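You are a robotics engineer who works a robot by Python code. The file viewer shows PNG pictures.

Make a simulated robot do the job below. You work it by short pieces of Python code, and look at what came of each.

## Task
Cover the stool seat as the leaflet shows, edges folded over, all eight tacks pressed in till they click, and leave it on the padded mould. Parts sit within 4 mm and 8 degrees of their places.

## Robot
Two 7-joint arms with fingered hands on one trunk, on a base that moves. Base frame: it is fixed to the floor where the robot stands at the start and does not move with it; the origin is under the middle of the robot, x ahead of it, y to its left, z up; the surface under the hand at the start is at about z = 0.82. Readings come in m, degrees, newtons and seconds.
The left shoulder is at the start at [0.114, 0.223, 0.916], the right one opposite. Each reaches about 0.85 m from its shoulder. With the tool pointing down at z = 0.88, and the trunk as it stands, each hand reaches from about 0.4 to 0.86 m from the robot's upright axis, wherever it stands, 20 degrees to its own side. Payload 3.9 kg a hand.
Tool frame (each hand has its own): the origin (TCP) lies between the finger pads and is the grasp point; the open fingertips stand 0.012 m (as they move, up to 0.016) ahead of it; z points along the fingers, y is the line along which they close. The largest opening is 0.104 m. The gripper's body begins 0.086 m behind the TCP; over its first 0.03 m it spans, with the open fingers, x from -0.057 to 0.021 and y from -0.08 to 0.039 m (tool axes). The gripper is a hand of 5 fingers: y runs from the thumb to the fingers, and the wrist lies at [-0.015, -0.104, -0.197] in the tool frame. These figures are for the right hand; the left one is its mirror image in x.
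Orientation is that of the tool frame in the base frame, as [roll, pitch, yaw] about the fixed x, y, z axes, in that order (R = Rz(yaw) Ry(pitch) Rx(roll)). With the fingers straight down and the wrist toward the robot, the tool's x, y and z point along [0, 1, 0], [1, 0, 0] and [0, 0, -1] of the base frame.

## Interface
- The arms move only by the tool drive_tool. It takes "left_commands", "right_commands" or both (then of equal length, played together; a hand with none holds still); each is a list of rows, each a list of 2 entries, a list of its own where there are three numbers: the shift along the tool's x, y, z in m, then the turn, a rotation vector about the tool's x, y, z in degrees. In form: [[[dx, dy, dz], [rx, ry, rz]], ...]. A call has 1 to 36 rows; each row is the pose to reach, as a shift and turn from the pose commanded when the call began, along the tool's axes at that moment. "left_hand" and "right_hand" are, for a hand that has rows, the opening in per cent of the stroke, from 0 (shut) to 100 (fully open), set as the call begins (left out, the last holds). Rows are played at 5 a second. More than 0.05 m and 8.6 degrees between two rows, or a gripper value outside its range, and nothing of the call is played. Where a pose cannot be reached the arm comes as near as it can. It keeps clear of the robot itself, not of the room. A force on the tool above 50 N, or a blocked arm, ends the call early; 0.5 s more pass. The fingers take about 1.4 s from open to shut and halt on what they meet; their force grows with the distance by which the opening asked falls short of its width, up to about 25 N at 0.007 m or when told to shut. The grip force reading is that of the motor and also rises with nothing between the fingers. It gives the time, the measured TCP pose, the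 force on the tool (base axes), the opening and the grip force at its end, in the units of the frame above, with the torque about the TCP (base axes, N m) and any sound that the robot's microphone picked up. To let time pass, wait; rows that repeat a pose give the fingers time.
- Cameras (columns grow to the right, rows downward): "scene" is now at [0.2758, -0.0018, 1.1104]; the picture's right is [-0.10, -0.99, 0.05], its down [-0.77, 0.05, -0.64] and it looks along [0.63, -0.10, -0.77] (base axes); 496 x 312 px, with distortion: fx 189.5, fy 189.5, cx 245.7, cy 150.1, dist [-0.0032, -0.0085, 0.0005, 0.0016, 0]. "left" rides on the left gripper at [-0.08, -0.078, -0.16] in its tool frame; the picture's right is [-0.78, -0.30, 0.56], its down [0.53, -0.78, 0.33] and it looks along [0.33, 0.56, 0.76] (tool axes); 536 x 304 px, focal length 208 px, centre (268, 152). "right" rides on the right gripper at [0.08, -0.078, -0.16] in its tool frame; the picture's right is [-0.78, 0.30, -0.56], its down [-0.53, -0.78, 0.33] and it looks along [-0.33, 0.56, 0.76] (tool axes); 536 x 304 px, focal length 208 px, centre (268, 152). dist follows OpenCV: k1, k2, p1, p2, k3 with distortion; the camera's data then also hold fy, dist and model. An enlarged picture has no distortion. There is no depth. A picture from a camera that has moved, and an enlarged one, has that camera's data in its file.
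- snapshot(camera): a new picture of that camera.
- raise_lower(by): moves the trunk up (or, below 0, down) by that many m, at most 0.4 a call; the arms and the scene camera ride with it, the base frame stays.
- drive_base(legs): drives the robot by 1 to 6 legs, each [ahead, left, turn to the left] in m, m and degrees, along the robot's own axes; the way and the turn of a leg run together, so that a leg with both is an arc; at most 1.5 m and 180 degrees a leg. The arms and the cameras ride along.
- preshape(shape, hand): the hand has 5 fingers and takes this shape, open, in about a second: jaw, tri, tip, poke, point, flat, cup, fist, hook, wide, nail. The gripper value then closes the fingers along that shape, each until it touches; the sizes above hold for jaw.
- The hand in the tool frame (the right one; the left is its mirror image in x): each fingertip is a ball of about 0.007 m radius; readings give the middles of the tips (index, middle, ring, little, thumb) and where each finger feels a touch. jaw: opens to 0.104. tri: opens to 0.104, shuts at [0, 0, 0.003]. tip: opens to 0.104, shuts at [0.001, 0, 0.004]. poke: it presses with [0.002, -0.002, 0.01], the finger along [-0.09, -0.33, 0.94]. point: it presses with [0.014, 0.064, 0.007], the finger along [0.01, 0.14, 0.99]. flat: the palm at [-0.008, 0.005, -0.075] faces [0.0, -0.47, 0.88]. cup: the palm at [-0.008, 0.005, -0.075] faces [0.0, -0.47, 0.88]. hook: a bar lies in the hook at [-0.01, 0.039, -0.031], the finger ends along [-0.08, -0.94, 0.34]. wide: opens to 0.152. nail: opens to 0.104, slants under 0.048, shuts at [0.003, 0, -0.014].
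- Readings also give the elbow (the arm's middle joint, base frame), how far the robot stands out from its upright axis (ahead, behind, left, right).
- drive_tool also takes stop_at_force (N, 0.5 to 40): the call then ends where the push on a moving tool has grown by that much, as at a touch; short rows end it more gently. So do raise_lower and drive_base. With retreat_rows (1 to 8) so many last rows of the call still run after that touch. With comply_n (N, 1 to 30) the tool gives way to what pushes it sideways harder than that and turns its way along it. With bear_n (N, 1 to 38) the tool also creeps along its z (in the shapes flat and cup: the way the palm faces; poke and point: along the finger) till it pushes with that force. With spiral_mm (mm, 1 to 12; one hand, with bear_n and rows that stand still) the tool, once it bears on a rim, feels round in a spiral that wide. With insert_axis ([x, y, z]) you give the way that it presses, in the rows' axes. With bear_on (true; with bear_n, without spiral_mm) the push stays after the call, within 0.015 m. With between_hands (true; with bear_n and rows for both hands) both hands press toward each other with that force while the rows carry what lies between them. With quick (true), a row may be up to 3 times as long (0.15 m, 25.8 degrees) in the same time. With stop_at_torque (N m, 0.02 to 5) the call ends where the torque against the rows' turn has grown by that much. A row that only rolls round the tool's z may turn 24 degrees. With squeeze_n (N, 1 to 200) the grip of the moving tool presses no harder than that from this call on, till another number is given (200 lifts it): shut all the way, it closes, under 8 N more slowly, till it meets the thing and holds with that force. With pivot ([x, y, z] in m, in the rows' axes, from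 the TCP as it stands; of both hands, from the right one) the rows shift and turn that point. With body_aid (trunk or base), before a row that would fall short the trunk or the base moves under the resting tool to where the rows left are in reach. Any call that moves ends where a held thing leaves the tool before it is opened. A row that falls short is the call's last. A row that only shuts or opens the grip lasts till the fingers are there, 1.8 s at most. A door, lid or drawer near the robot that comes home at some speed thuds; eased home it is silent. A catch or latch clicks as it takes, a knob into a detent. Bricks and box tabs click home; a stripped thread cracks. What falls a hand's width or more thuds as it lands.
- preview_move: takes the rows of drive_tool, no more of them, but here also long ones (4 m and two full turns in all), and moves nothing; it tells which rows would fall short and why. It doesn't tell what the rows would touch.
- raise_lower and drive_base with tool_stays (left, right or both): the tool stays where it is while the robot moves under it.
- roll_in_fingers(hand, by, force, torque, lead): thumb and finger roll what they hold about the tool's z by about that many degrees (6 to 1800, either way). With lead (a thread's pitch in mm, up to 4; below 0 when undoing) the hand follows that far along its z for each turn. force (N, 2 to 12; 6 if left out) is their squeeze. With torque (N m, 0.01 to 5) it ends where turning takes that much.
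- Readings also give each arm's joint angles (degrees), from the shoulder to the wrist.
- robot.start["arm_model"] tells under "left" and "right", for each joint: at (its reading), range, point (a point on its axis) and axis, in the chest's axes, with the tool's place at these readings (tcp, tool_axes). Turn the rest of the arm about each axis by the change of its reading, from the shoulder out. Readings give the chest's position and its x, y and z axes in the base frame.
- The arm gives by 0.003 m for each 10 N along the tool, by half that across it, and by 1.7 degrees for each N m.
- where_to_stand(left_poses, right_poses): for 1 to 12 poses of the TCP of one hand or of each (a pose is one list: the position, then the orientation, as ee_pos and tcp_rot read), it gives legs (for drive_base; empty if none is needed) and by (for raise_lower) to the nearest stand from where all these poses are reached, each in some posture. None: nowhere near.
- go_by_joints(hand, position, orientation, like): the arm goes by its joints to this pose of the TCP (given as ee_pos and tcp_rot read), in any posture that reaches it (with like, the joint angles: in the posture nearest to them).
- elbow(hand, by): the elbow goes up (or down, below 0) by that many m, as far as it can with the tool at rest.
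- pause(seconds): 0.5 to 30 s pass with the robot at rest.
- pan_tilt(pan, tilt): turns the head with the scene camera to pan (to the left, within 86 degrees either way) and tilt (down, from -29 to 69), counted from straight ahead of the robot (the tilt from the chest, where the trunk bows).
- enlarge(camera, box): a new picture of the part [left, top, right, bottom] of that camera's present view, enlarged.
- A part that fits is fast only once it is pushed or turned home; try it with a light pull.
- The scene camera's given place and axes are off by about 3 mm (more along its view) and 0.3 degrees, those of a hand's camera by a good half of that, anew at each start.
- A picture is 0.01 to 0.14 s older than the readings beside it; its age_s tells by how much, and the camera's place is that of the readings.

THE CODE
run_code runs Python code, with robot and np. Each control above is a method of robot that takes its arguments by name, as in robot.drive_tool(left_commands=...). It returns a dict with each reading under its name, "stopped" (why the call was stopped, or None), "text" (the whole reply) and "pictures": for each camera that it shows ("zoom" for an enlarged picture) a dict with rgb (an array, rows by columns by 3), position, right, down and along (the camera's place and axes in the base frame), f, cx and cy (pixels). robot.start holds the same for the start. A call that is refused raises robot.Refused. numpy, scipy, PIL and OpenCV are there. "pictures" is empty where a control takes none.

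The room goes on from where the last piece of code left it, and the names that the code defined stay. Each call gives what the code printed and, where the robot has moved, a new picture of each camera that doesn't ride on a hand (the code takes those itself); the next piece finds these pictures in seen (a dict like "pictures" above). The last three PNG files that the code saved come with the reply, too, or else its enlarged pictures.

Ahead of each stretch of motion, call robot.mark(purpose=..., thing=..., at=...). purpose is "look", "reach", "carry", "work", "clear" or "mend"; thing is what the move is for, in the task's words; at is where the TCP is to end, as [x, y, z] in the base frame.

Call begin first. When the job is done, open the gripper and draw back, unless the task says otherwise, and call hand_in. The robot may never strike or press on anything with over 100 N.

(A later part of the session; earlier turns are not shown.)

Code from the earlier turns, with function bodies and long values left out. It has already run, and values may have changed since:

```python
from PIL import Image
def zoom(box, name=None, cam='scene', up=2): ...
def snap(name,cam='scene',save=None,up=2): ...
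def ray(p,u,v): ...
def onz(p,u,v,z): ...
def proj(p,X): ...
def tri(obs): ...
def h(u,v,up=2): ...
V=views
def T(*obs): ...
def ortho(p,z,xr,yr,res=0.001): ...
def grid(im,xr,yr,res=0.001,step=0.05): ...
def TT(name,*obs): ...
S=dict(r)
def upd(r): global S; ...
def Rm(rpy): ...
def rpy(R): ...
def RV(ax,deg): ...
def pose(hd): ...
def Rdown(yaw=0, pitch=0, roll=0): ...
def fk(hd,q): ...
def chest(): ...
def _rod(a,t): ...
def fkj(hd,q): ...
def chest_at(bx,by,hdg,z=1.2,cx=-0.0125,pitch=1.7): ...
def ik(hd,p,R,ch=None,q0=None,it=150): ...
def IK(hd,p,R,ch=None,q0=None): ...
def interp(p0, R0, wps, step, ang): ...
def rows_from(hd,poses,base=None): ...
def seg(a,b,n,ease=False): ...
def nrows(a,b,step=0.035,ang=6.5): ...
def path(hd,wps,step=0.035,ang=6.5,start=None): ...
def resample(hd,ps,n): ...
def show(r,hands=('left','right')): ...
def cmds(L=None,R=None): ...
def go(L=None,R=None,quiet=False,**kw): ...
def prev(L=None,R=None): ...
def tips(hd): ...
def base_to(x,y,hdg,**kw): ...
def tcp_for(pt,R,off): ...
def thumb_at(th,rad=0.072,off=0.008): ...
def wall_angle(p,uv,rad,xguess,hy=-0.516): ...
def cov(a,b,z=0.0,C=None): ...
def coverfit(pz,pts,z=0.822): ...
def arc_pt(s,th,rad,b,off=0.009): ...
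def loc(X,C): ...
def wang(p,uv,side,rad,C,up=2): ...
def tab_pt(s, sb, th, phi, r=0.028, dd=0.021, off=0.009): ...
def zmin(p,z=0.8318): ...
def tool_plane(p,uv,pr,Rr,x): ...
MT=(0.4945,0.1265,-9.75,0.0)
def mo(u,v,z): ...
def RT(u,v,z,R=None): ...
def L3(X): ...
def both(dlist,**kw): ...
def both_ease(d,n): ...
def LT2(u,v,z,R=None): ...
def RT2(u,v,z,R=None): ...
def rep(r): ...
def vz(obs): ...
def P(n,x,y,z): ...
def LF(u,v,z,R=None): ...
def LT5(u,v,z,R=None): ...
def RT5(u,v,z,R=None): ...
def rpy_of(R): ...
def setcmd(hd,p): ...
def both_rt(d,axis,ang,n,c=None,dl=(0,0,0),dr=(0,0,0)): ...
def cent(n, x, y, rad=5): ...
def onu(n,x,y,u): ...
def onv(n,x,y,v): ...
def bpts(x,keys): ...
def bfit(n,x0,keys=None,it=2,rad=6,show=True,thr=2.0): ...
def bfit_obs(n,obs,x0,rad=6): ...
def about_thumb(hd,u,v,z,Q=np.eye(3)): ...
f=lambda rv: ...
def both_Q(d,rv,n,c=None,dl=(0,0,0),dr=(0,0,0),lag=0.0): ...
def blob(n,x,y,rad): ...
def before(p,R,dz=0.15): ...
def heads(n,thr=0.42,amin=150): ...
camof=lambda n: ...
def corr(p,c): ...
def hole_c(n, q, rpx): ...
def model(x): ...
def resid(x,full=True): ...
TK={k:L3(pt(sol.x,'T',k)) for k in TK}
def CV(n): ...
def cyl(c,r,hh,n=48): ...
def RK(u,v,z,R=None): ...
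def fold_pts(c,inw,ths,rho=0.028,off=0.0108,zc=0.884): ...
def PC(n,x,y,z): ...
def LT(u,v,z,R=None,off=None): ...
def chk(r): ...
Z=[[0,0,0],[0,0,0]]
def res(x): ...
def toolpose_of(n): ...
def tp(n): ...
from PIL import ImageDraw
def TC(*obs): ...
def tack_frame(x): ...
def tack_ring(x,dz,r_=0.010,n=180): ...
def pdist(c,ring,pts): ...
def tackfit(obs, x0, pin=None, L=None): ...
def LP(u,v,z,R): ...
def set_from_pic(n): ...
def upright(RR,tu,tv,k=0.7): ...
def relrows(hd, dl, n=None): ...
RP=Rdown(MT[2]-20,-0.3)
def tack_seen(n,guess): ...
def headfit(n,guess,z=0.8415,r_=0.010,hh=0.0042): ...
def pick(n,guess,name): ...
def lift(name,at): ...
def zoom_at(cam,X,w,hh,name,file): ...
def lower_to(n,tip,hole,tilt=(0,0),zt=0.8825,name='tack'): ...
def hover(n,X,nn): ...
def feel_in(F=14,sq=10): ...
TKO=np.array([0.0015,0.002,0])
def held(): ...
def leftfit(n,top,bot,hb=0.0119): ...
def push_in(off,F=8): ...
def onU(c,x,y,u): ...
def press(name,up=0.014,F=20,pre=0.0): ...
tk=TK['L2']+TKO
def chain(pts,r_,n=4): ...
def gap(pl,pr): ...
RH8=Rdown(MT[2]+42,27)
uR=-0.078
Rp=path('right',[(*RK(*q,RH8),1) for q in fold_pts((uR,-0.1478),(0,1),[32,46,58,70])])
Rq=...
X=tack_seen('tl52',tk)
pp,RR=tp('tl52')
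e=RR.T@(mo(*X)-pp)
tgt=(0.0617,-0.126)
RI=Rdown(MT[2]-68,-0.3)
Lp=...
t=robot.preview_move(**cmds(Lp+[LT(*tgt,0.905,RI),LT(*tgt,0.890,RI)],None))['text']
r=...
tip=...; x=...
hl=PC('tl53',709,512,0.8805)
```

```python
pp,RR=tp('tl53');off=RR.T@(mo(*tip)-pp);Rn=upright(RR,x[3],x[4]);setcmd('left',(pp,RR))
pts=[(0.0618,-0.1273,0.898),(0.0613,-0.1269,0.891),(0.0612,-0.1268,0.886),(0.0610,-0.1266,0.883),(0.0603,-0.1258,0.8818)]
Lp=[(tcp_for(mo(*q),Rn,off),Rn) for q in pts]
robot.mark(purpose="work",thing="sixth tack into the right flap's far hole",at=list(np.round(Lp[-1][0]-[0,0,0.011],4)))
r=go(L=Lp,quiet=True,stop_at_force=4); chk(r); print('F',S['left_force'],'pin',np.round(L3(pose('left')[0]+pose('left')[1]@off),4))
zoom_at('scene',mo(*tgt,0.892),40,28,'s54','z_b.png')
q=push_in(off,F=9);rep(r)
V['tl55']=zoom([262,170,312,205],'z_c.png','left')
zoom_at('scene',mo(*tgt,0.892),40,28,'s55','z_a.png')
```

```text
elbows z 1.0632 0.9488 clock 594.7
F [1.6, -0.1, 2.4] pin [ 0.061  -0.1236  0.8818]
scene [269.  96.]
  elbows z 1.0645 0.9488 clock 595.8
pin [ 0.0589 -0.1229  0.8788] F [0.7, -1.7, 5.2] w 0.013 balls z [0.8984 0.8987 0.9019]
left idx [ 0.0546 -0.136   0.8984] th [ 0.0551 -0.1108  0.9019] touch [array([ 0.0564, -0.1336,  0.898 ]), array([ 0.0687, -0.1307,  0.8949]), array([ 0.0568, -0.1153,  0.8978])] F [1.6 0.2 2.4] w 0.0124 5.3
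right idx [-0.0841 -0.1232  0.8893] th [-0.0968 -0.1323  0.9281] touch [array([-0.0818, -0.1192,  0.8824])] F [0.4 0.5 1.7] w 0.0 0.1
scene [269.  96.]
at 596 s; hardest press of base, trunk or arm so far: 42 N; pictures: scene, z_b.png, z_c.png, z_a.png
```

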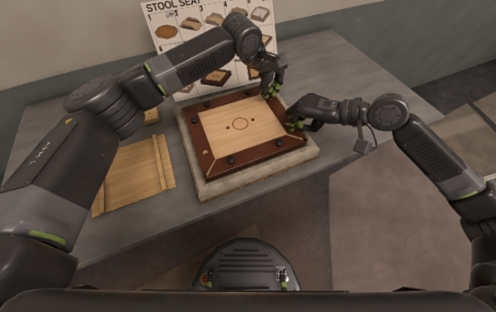

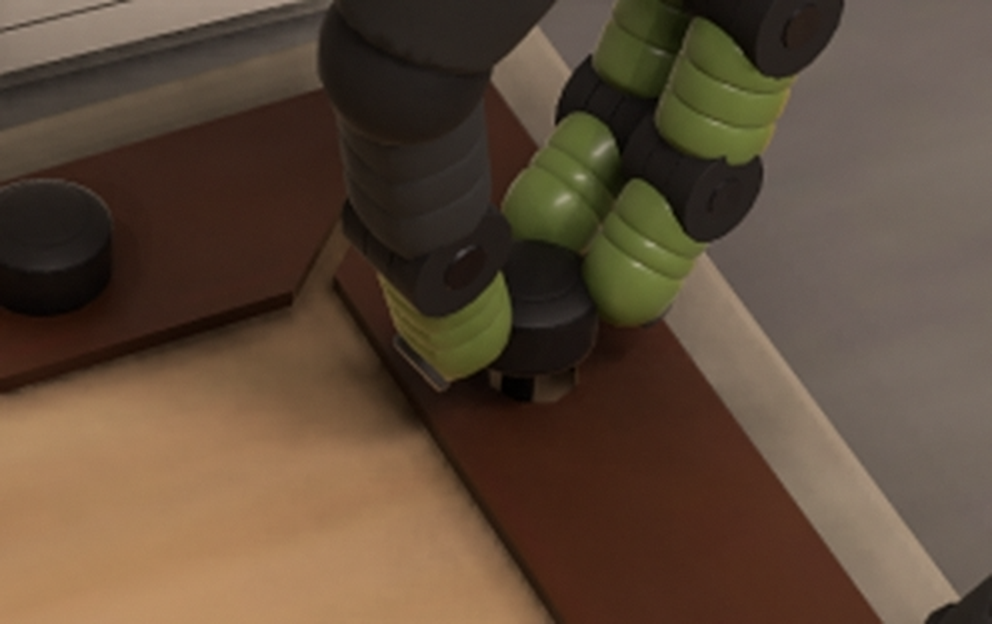

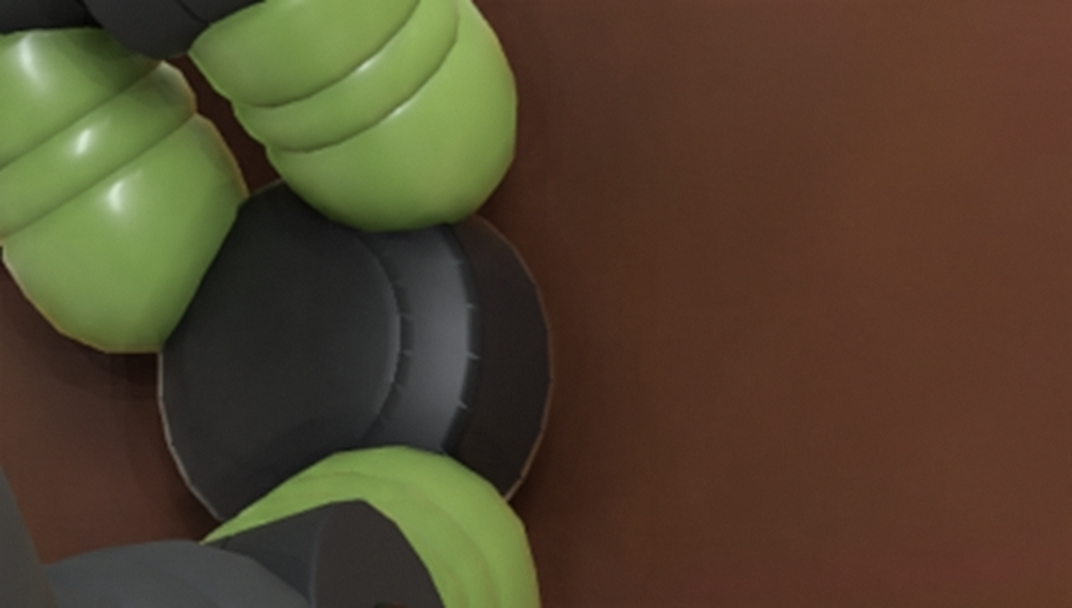

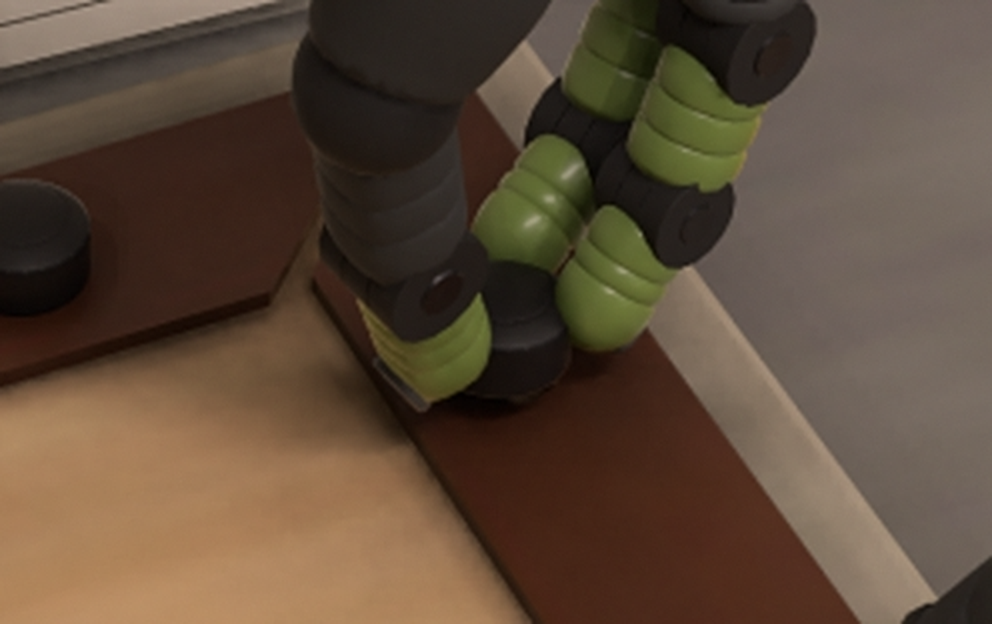

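```python
obs=[('tl55','top',[(157,380),(166,440),(195,495),(218,520),(163,340),(245,200),(275,182),(455,232),(474,285),(480,345),(472,400),(455,445)]),
('tl55','bot',[(495,228),(530,272),(550,330),(552,380),(540,440),(515,490)]),
('s55','bot',[(475,395),(505,400),(535,395),(558,380),(570,355)]),
('s55','top',[(490,267),(520,263),(545,272),(495,352),(525,350),(552,337)])]
x,tip2=tackfit(obs,[0.06,-0.125,0.888],L=0.0123)
pp,RR=tp('tl55');print('head bottom in tool',np.round(RR.T@(mo(*x[:3])-pp),4))
for z in (0.886,0.889,0.892): print(z,'bottom front of head',PC('s55',505,400,z),'| FR seated (0.8835):',PC('s55',25,316,0.8835))
print('FR head top',PC('s55',28,222,0.892))
```

```text
head bottom [ 0.0583 -0.1237  0.8916] tilt [ 1.1 -0.8] h,L [0.0084 0.0123] pin tip [ 0.058  -0.1235  0.8793] rms 0.15
head bottom in tool [-0.0008 -0.0012  0.0106]
0.886 bottom front of head [ 0.0539 -0.124   0.886 ] | FR seated (0.8835): [ 0.1006 -0.068   0.8835]
0.889 bottom front of head [ 0.051  -0.1223  0.889 ] | FR seated (0.8835): [ 0.1006 -0.068   0.8835]
0.892 bottom front of head [ 0.0482 -0.1206  0.892 ] | FR seated (0.8835): [ 0.1006 -0.068   0.8835]
FR head top [ 0.1101 -0.0726  0.892 ]
at 596 s; hardest press of base, trunk or arm so far: 42 N; pictures: none, as the robot has not moved
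```

```python
r=upd(robot.drive_tool(left_commands=relrows('left',[(0.0008,-0.001,0),(0.0016,-0.002,0),(0.0018,-0.0024,0),(0.0018,-0.0024,0),(0.0018,-0.0024,0)]),bear_n=9)); chk(r)
p,R_=pose('left');q=L3(p+R_@off);print('pin',np.round(q,4),'F',S['left_force'],'w',S['left_width'],'balls z',np.round(tips('left')[[0,1,4],2],4));rep(r)
V['tl56']=zoom([262,170,312,205],'z_c.png','left')
zoom_at('scene',mo(*tgt,0.892),40,28,'s56','z_a.png')
```

```text
elbows z 1.0608 0.9488 clock 597.1
pin [ 0.0608 -0.1258  0.878 ] F [0.8, 1.6, 8.5] w 0.014 balls z [0.8977 0.8971 0.9008]
left idx [ 0.0565 -0.1388  0.8977] th [ 0.0567 -0.1124  0.9008] touch [array([ 0.0587, -0.136 ,  0.898 ]), array([ 0.071 , -0.1322,  0.8968]), array([ 0.0578, -0.1174,  0.8995])] F [0.5 1.7 8.5] w 0.014 9.3
right idx [-0.0843 -0.1231  0.8896] th [-0.097  -0.1321  0.9284] touch [array([-0.0821, -0.1193,  0.8831])] F [ 1.1 -1.1  1.5] w 0.0 0.1
scene [269.  96.]
at 597 s; hardest press of base, trunk or arm so far: 42 N; pictures: scene, z_c.png, z_a.png
```

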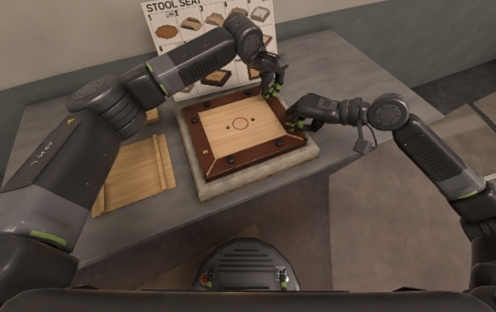

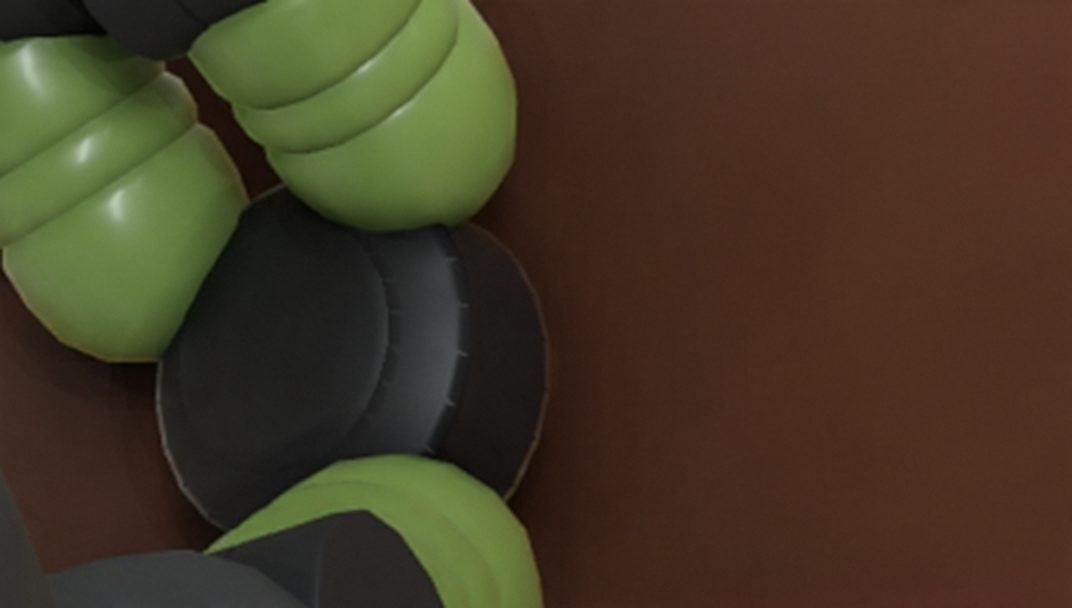

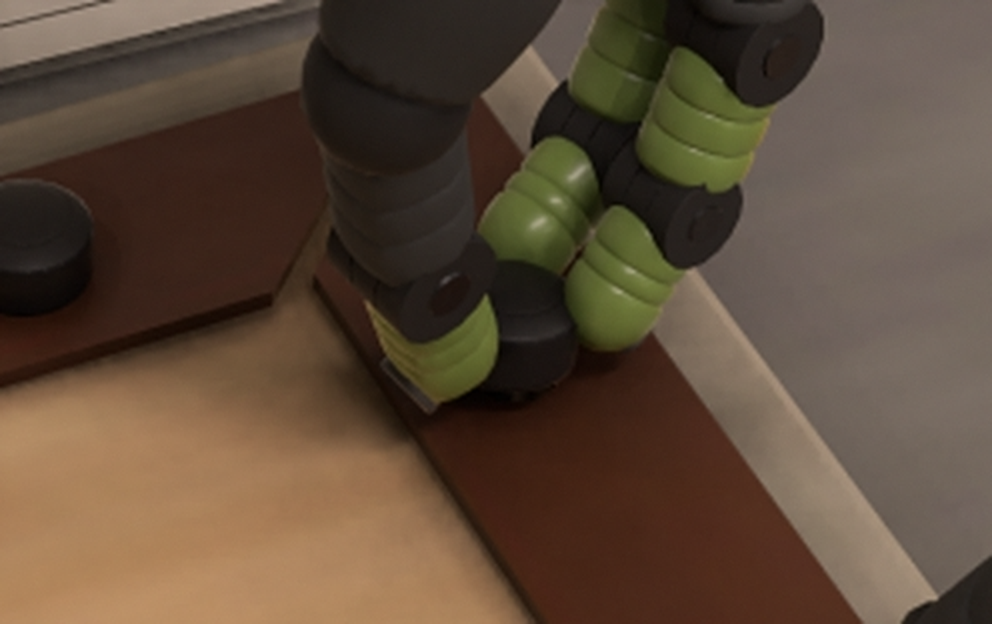

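```python
obs=[('tl56','top',[(155,395),(165,450),(195,505),(222,530),(162,350),(245,206),(280,187),(445,235),(463,290),(468,345),(458,405),(438,450)]),
('tl56','bot',[(495,233),(528,275),(547,330),(549,380),(538,440),(512,492)]),
('s56','bot',[(480,388),(510,393),(540,388),(562,374),(576,350)]),
('s56','top',[(498,265),(525,262),(550,272),(502,343),(530,341),(558,328)])]
x,tip2=tackfit(obs,[0.06,-0.125,0.888],L=0.0123)
pp,RR=tp('tl56');print('head bottom in tool',np.round(RR.T@(mo(*x[:3])-pp),4))
# scene camera only: flap corner and far tack as references between the pictures
for n,a,b in (('s53',(304,323),(267,338)),('s54',(334,278),(291,294)),('s55',(314,278),(270,296)),('s56',(315,277),(272,296))):
    print(n,'right flap corner',PC(n,*a,0.884)[:2],'far flap corner',PC(n,*b,0.884)[:2])
print('board hole by scene',[PC('s53',491,452,z).tolist() for z in (0.878,0.880)])
V['s56b']=zoom([264,92,276,102],'z_a.png','scene')
```

```text
head bottom [ 0.0589 -0.1261  0.8907] tilt [ 4.6 -3.4] h,L [0.0084 0.0123] pin tip [ 0.0579 -0.1254  0.8784] rms 0.15
head bottom in tool [-0.0006 -0.0017  0.0106]
s53 right flap corner [ 0.091  -0.1094] far flap corner [ 0.0902 -0.103 ]
s54 right flap corner [ 0.0907 -0.1103] far flap corner [ 0.09  -0.103]
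s55 right flap corner [ 0.0905 -0.1106] far flap corner [ 0.0895 -0.1029]
s56 right flap corner [ 0.0907 -0.1107] far flap corner [ 0.0895 -0.103 ]
board hole by scene [[0.0609, -0.1261, 0.878], [0.059, -0.125, 0.88]]
at 597 s; hardest press of base, trunk or arm so far: 42 N; pictures: z_a.png
```

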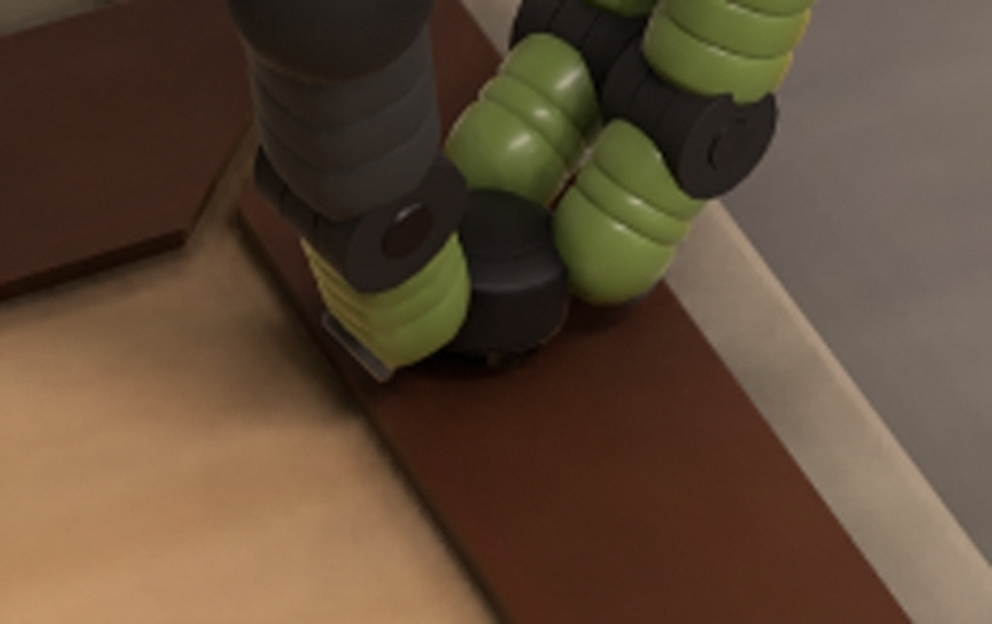

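```python
r=upd(robot.drive_tool(left_commands=relrows('left',[(-0.0004,0.0005,0),(-0.0008,0.0009,0),(-0.0008,0.0009,0),(-0.0008,0.0009,0),(-0.0008,0.0009,0)]),bear_n=13)); chk(r)
p,R_=pose('left');q=L3(p+R_@off);print('pin',np.round(q,4),'F',S['left_force'],'w',S['left_width'],'balls z',np.round(tips('left')[[0,1,4],2],4));rep(r)
V['tl57']=zoom([262,170,312,205],'z_c.png','left')
V['s57']=zoom([264,92,276,102],'z_a.png','scene')
```

```text
elbows z 1.0574 0.9488 clock 598.6
pin [ 0.0613 -0.125   0.8756] F [0.6, 0.4, 11.3] w 0.0141 balls z [0.8967 0.8956 0.8984]
left idx [ 0.0564 -0.139   0.8967] th [ 0.0571 -0.1116  0.8984] touch [array([ 0.0587, -0.1356,  0.8964]), array([ 0.0714, -0.1319,  0.8943]), array([ 0.0582, -0.1159,  0.8973])] F [ 0.5  0.5 11.3] w 0.0141 9.0
right idx [-0.0856 -0.1229  0.891 ] th [-0.0983 -0.1319  0.9298] touch [array([-0.0831, -0.1184,  0.8842])] F [ 0.  -0.8  1.4] w 0.0 0.0
at 599 s; hardest press of base, trunk or arm so far: 42 N; pictures: scene, z_c.png, z_a.png
```

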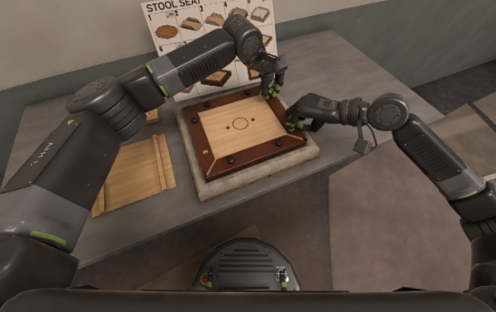

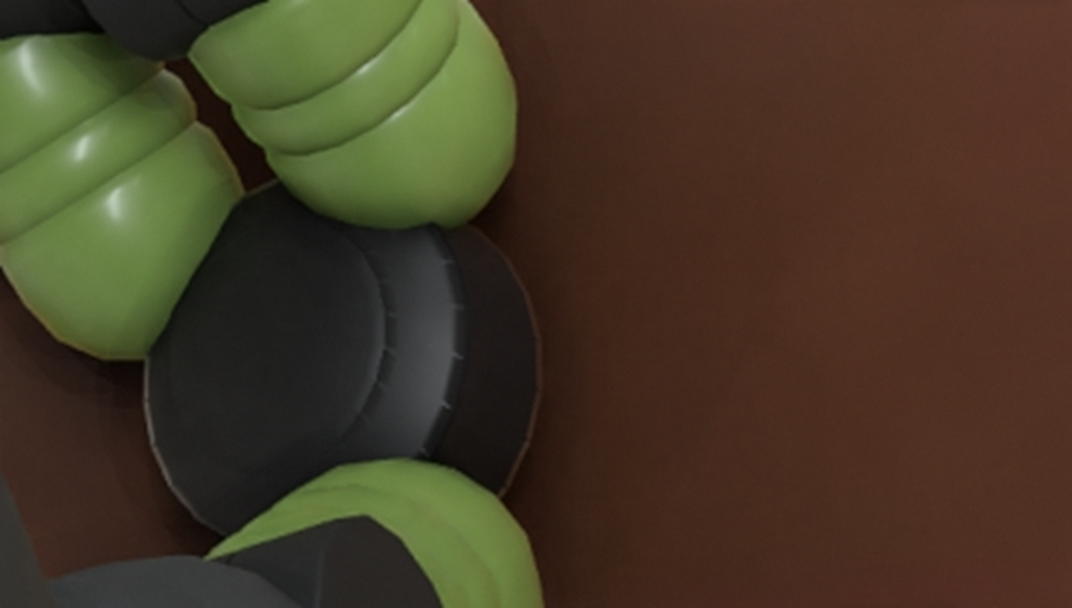

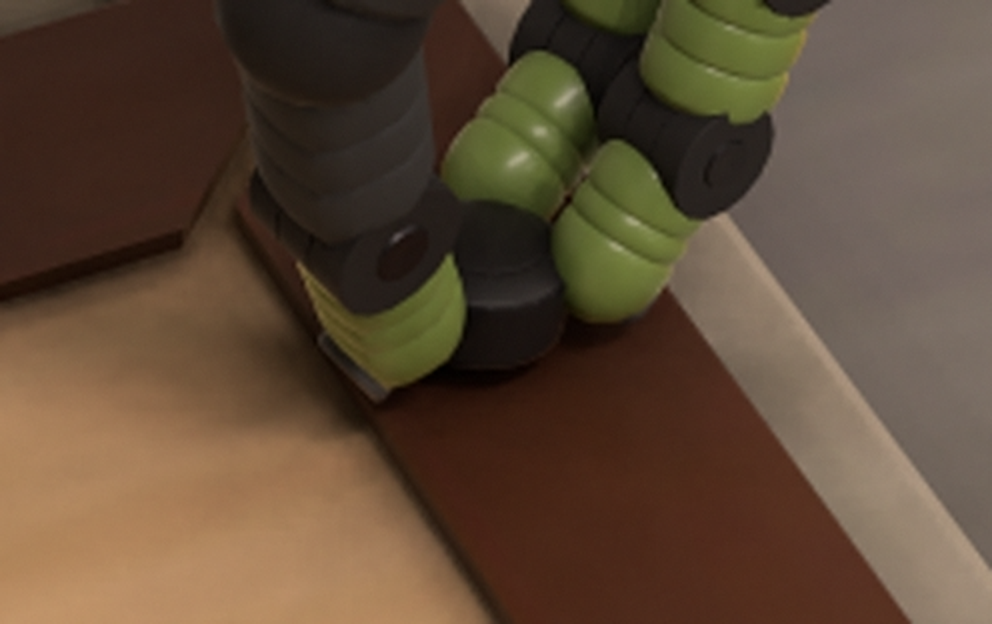

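```python
r=press("sixth tack pressed home",up=0.0135,pre=0.0045)
V['s58']=zoom([264,92,276,102],'z_a.png','scene')
```

```text
elbows z 1.0679 0.9478 clock 600.1
  up [[0.0586, -0.1438, 0.9072], [0.0752, -0.1373, 0.907], [0.0528, -0.1081, 0.9098]] [0.0, 0.8, -0.2] 0.0218
  elbows z 1.0615 0.9495 clock 602.9
left idx [ 0.0517 -0.1284  0.9028] th [ 0.0562 -0.1169  0.9027] touch [array([ 0.0663, -0.1197,  0.8981]), array([ 0.0583, -0.1158,  0.8966])] F [ 1.4  1.3 19.4] w 0.0002 5.3
right idx [-0.0841 -0.1222  0.8912] th [-0.0982 -0.1309  0.9301] touch [array([-0.0827, -0.1169,  0.8839])] F [-0.8  0.1  0.9] w 0.0 0.0
[[-0.0086, -0.0002, 0.0031], [0.0083, -0.0012, 0.001], [0.0246, -0.0063, -0.0588], [0.0366, -0.0079, -0.0643], [-0.0002, -0.0092, 0.0034]] [1.2, 0.96, 13.83]
at 603 s; hardest press of base, trunk or arm so far: 42 N; pictures: scene, z_a.png
```

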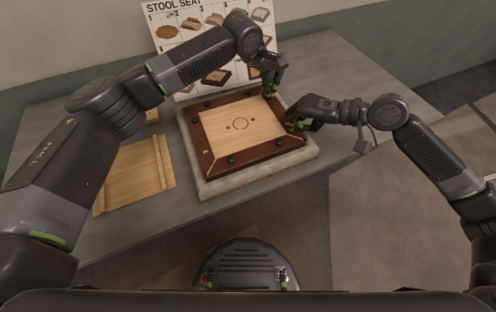

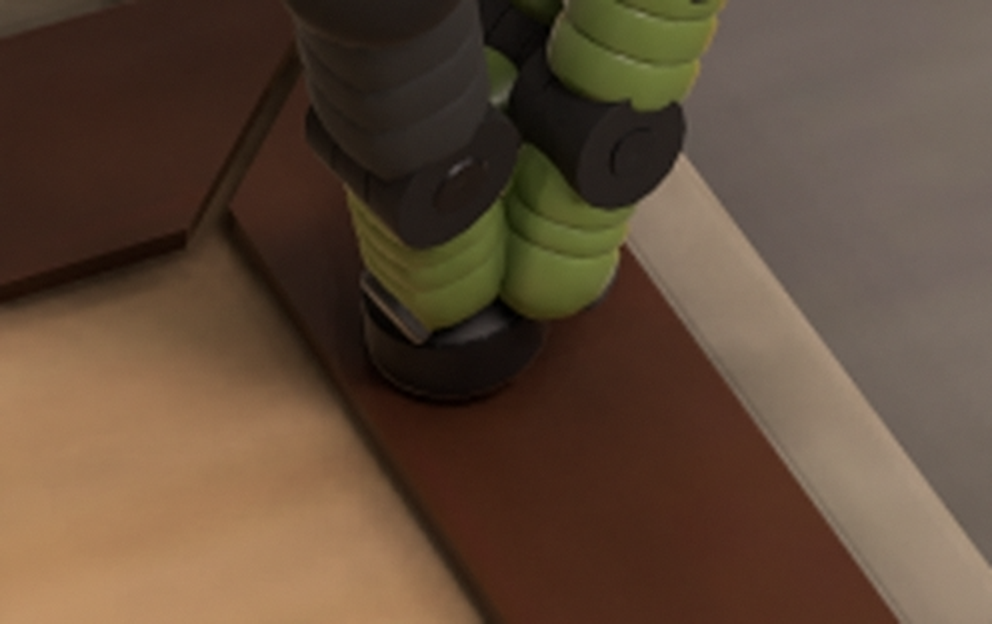

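```python
V['tl58']=zoom([262,170,312,215],'z_c.png','left')
V['s58b']=zoom([262,91,276,104],'z_a.png','scene')
V['s58c']=zoom([175,70,315,185],'z_b.png','scene')
print(np.round(L3(tp('tl58')[0]),4),S['left_tcp_rot'])
```

```text
[ 0.059  -0.1261  0.9057] [-177.1, 1.6, 12.2]
at 603 s; hardest press of base, trunk or arm so far: 42 N; pictures: z_c.png, z_a.png, z_b.png
```

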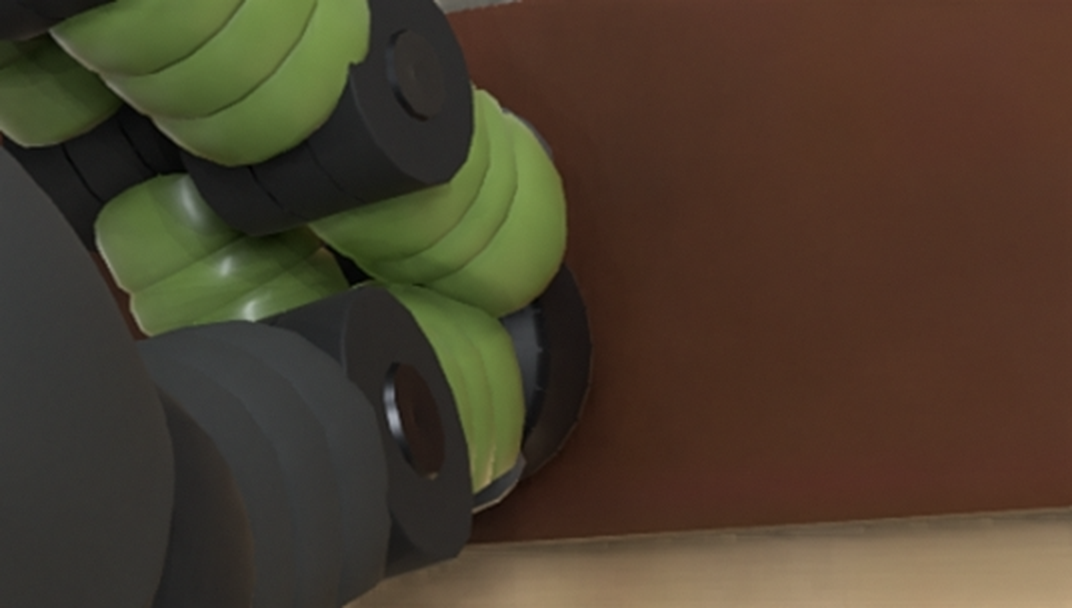

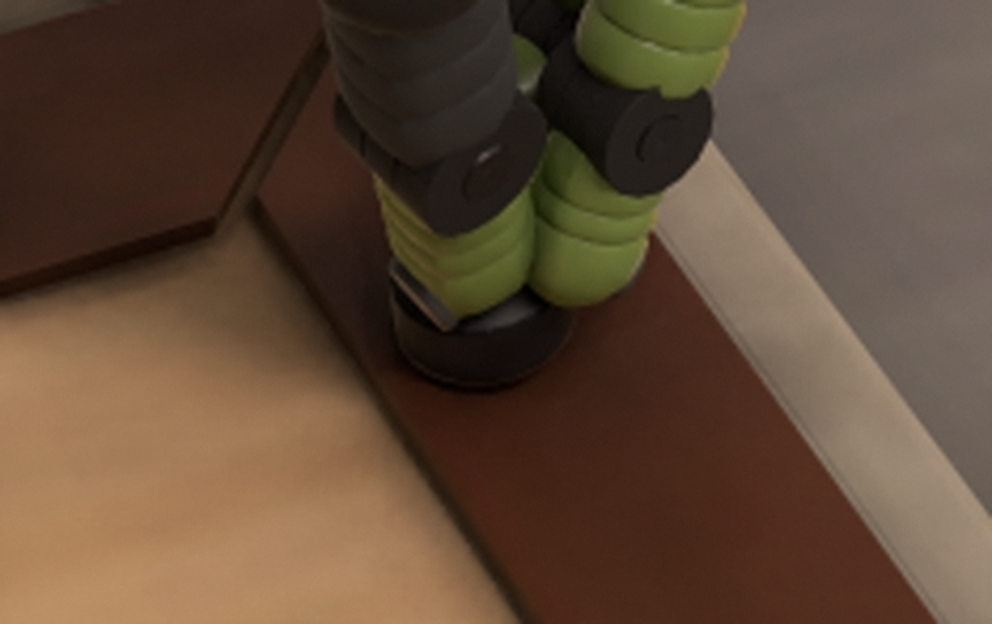

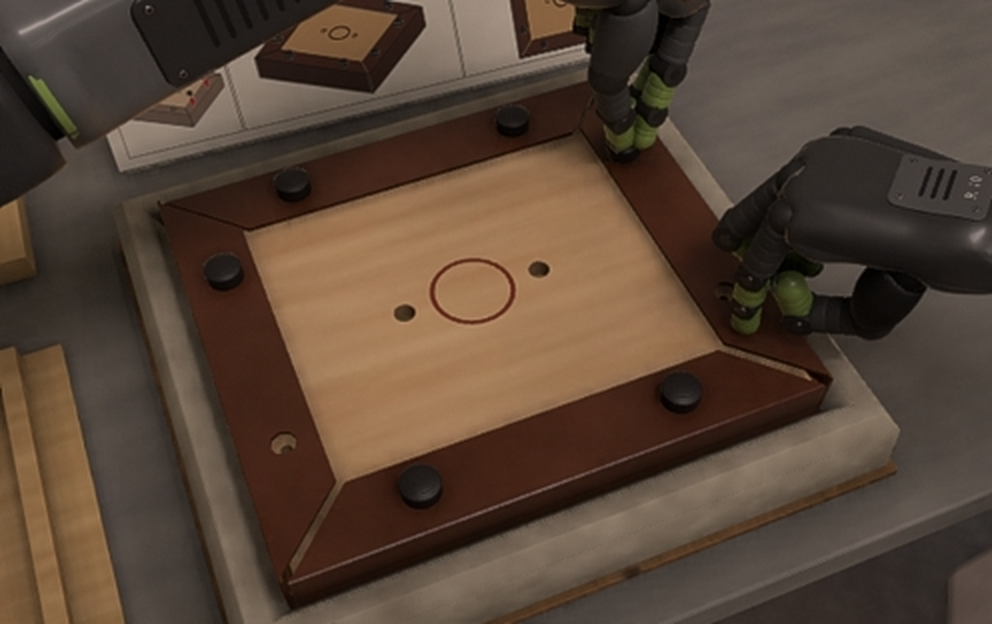

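```python
obs=[('tl58','top',[(537,312),(548,350),(545,395),(532,430)]),
('tl58','bot',[(568,268),(586,305),(593,355),(584,410),(558,452),(530,476)]),
('s58b','bot',[(393,330),(405,358),(430,378),(470,387),(510,382),(545,362),(568,335),(573,315)]),
('s58b','top',[(388,275),(398,300),(420,322),(465,334),(505,329),(538,312)])]
x,tip2=tackfit(obs,[0.058,-0.121,0.887],L=0.0123)
print('flap corner',PC('s58b',259,198,0.884),'far',PC('s58b',215,222,0.884))
c=CV('s58b');im=Image.fromarray(V['s58b']['rgb']).resize((992,624),Image.LANCZOS);d=ImageDraw.Draw(im)
for dz in (0,x[5]):
    for q in proj(c,tack_ring(x,dz,n=60))*2+0.5: d.ellipse([q[0]-1,q[1]-1,q[0]+1,q[1]+1],fill=(255,0,0))
for X_,col in (((0.060,-0.1255,0.8795),(0,255,255)),(tip2,(255,255,0))):
    q=proj(c,mo(*X_))[0]*2+0.5;d.ellipse([q[0]-4,q[1]-4,q[0]+4,q[1]+4],outline=col)
im.save('z_a.png')
```

```text
head bottom [ 0.0572 -0.122   0.8892] tilt [-1.7 10.9] h,L [0.0084 0.0123] pin tip [ 0.0576 -0.1243  0.8771] rms 0.08
flap corner [ 0.091  -0.1097  0.884 ] far [ 0.0893 -0.1032  0.884 ]
at 603 s; hardest press of base, trunk or arm so far: 42 N; pictures: z_a.png
```

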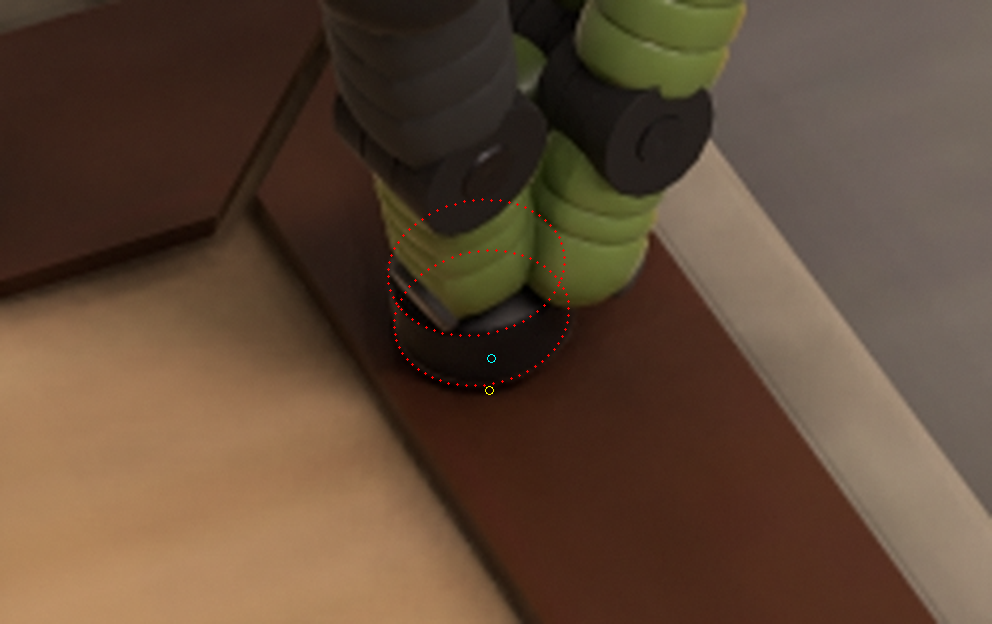

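```python
robot.mark(purpose="mend",thing="sixth tack set upright and pressed home",at=list(np.round(pose('left')[0]-[0,0,0.003],4)))
r=upd(robot.drive_tool(left_commands=relrows('left',[(0,-0.001,0.005),(0,-0.002,0.010),(0,-0.002,0.014)]),left_hand=0,squeeze_n=15)); chk(r); rep(r);print(S['left_fingertips'])
V['tl59']=zoom([262,170,312,215],'z_c.png','left')
V['s59']=zoom([262,91,276,104],'z_a.png','scene')
print(np.round(L3(tp('tl59')[0]),4),np.round([L3(t) for t in tips('left')[[0,1,4]]],4))
```

```text
elbows z 1.0601 0.9482 clock 604.0
left idx [ 0.0504 -0.1304  0.9056] th [ 0.0555 -0.1213  0.9058] touch [] F [-0.2  0.4  1.8] w 0.0002 8.0
right idx [-0.0842 -0.1248  0.8902] th [-0.0971 -0.1335  0.9297] touch [array([-0.0811, -0.1196,  0.8849])] F [ 0.3 -0.4  0.7] w 0.0 0.1
[[-0.0086, -0.0002, 0.0031], [0.0087, 0.0013, 0.003], [0.025, -0.0056, -0.06], [0.0366, -0.0079, -0.0643], [-0.0005, -0.0068, 0.003]]
[ 0.0593 -0.1278  0.9076] [[ 0.0504 -0.1304  0.9056]
 [ 0.067  -0.1253  0.9051]
 [ 0.0555 -0.1213  0.9058]]
at 604 s; hardest press of base, trunk or arm so far: 42 N; pictures: scene, z_c.png, z_a.png
```

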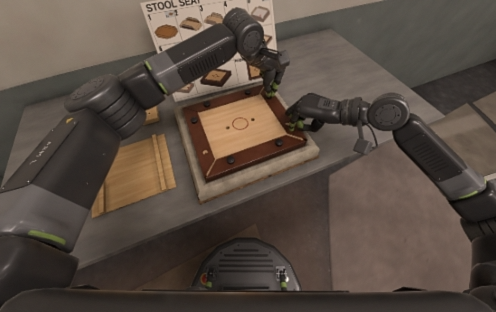

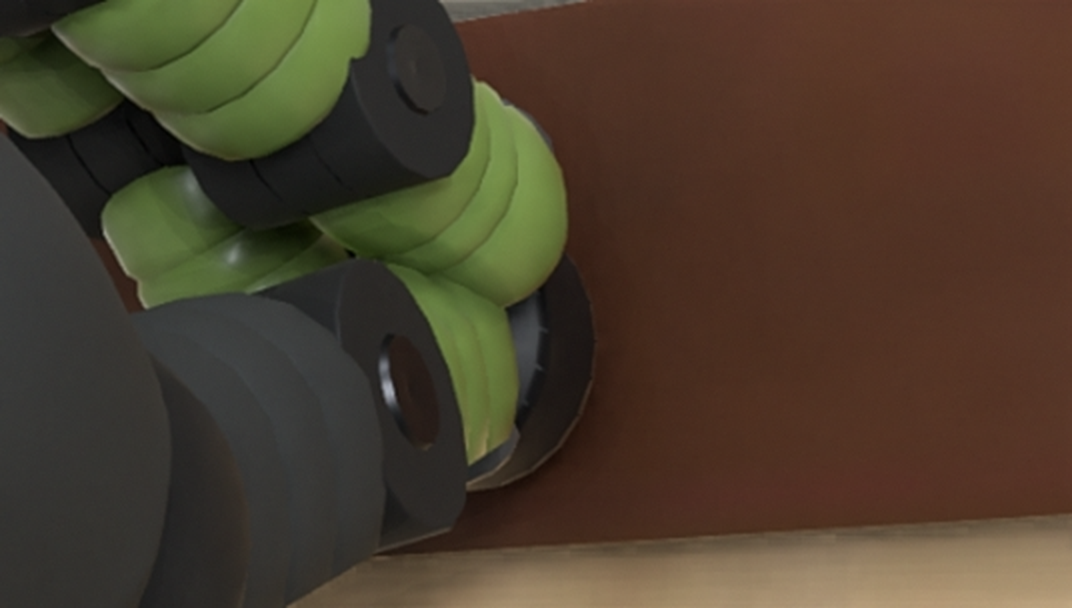

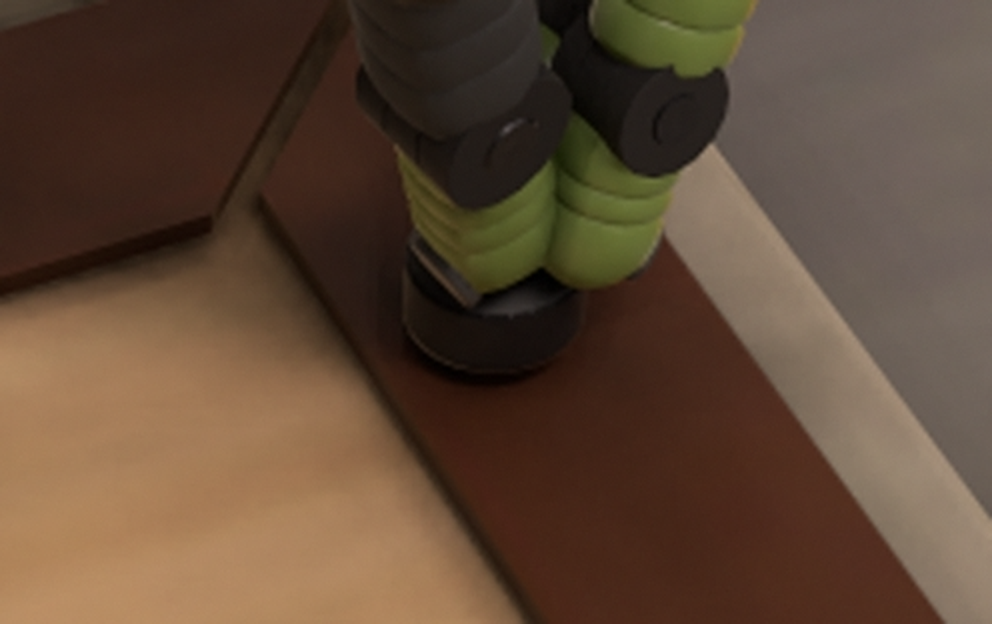

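```python
r=upd(robot.drive_tool(left_commands=relrows('left',[(0.0008,-0.0025,0.0005),(0.0015,-0.005,0.0005)]))); chk(r); rep(r);print(S['left_fingertips'])
V['s60']=zoom([262,91,276,104],'z_b.png','scene')
r=upd(robot.drive_tool(left_commands=[Z]*9,bear_n=20)); chk(r); rep(r);print(S['left_fingertips'],r.get('left_mean force'))
V['tl61']=zoom([262,170,312,215],'z_c.png','left')
V['s61']=zoom([262,91,276,104],'z_a.png','scene')
```

```text
elbows z 1.0655 0.9482 clock 605.0
left idx [ 0.0557 -0.1365  0.9065] th [ 0.0605 -0.1258  0.9054] touch [] F [-0.4  0.5  0.8] w 0.0002 8.8
right idx [-0.0832 -0.1237  0.891 ] th [-0.097  -0.1332  0.9295] touch [array([-0.0815, -0.1193,  0.8835])] F [0.2 0.8 0.7] w 0.0 0.1
[[-0.0081, 0.0023, 0.002], [0.0086, 0.0024, 0.0022], [0.0249, -0.0065, -0.0616], [0.0362, -0.0073, -0.0657], [0.0004, -0.0058, 0.0033]]
  >> heard: snap
  elbows z 1.0649 0.9484 clock 606.9
left idx [ 0.051  -0.1357  0.9   ] th [ 0.0572 -0.1274  0.9021] touch [array([ 0.0571, -0.127 ,  0.8978])] F [-0.2  2.5 21.4] w 0.0002 14.8
right idx [-0.0784 -0.1193  0.8906] th [-0.0979 -0.1307  0.9295] touch [] F [0.6 0.1 0. ] w 0.0 0.1
[[-0.0098, 0.0021, 0.0045], [0.0104, 0.0, 0.0017], [0.0253, -0.0035, -0.0653], [0.037, -0.006, -0.0711], [-0.001, -0.0034, 0.0024]] [-0.3, 1.91, 14.91]
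at 607 s; hardest press of base, trunk or arm so far: 42 N; pictures: scene, z_b.png, z_c.png, z_a.png
```

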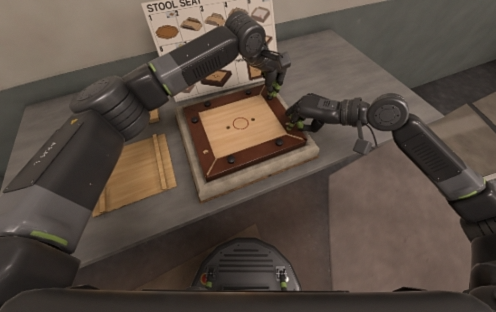

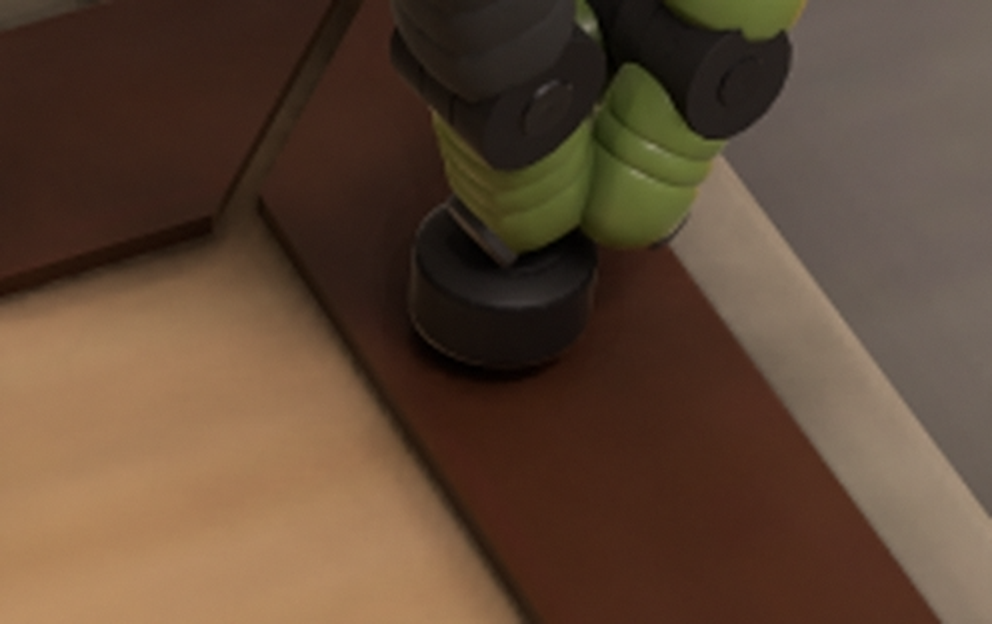

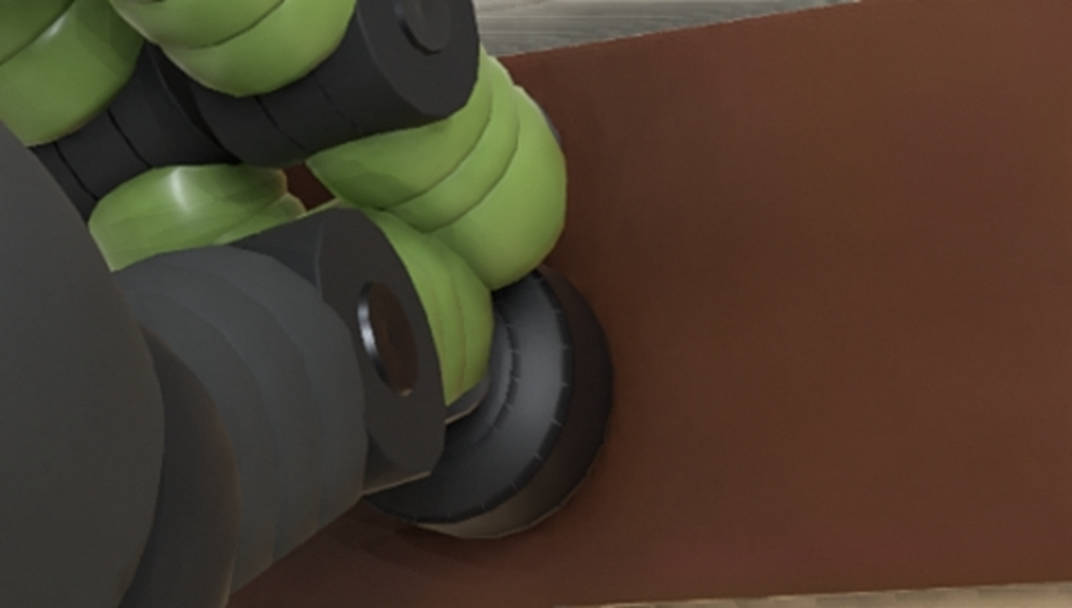

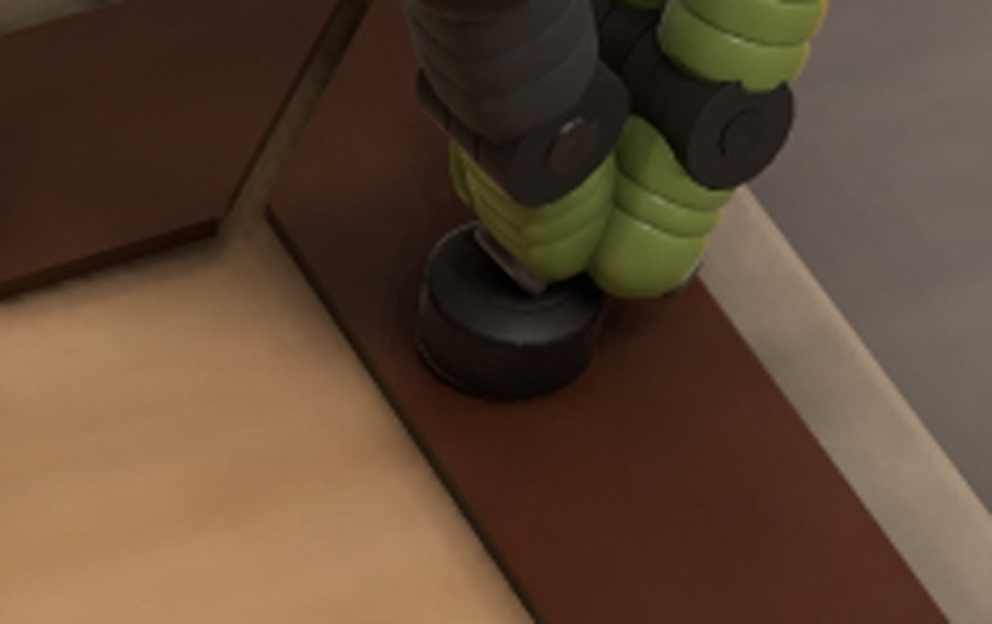

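```python
GO=(0,0.0005,0.003)
tk=TK['R3']+TKO
Lp=path('left',[(*LT(0.059,-0.127,0.93,RI),1),(*LT(0.063,-0.11,0.958,RI),1),(*LT(0.10,0.09,0.968,Rdown(MT[2]-52,-0.3)),5),(*LT(0.17,0.21,0.968,Rdown(MT[2]-32,-0.3)),4),(*LT(0.25,0.258,0.962,RP),2),(*LT(0.33,0.262,0.942,RP),2),(*LT(tk[0],tk[1],0.912,RP),1),(*LT(tk[0],tk[1],0.885,RP),1)])
Rp=path('right',[(*RK(-0.079,-0.121,0.900,RH8),1),(*RK(-0.08,-0.135,0.922,RH8),1),(*RK(-0.08,-0.18,0.945,RH8),3),(*RK(-0.075,-0.27,0.955,RH8),8),(*RK(-0.075,-0.275,0.955,RH8),4)])
print(len(Lp),len(Rp),'gap on the way',min(gap(a,b) for a,b in zip(Lp,Rp)),'gap at RN',gap(LT(-0.0585,-0.126,0.893,Rdown(MT[2]-40,0)),Rp[-1]))
t=robot.preview_move(**cmds(Lp+[LT(tk[0],tk[1],0.86,RP),LT(tk[0],tk[1],0.84,RP)],Rp+[Rp[-1]]*2))['text'];print(t)
if 'every row' in t:
    robot.mark(purpose="reach",thing="seventh tack (left hand); right hand drawn clear",at=list(np.round(LT(tk[0],tk[1],0.846)[0],4)))
    r=go(Lp,Rp,quiet=True,left_hand=26); chk(r); rep(r);print(np.round(L3(S['right_elbow']),3),np.round(L3(S['left_elbow']),3))
    V['tl62']=zoom([235,135,335,245],'z_c.png','left')
    V['sb62']=zoom([175,70,315,185],'z_a.png','scene')
    zoom_at('scene',mo(-0.0585,-0.126,0.882),30,22,'s62','z_b.png')
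    X=tack_seen('tl62',tk)
```

```text
17 17 gap on the way 0.069 gap at RN 0.104
every row is in reach
left fingertips at the last pose, as now bent (base frame): [[0.88, 0.31, 0.828], [0.888, 0.327, 0.83], [0.893, 0.342, 0.897], [0.897, 0.353, 0.903], [0.881, 0.32, 0.83]]
right fingertips at the last pose, as now bent (base frame): [[0.372, -0.134, 0.953], [0.357, -0.157, 0.997], [0.36, -0.174, 1.002], [0.363, -0.188, 1.008], [0.352, -0.143, 0.992]]
  elbows z 1.0603 0.9859 clock 611.6
left idx [0.3676 0.2405 0.8718] th [0.3309 0.2633 0.8735] touch [] F [ 0.8 -0.3  0.6] w 0.0276 0.0
right idx [-0.0756 -0.278   0.9521] th [-0.0945 -0.2897  0.9913] touch [] F [-0.2  0.7  0.2] w 0.0 0.1
[-0.474 -0.339  0.986] [-0.012  0.443  1.06 ]
scene [287. 124.]
  blob [567.9 336.9] area 0.97 tcp [0.352  0.2539 0.876 ] tack [0.351  0.2545 0.8415] in tool [ 0.0002 -0.0008  0.0345]
at 612 s; hardest press of base, trunk or arm so far: 42 N; pictures: scene, z_c.png, z_a.png, z_b.png
```

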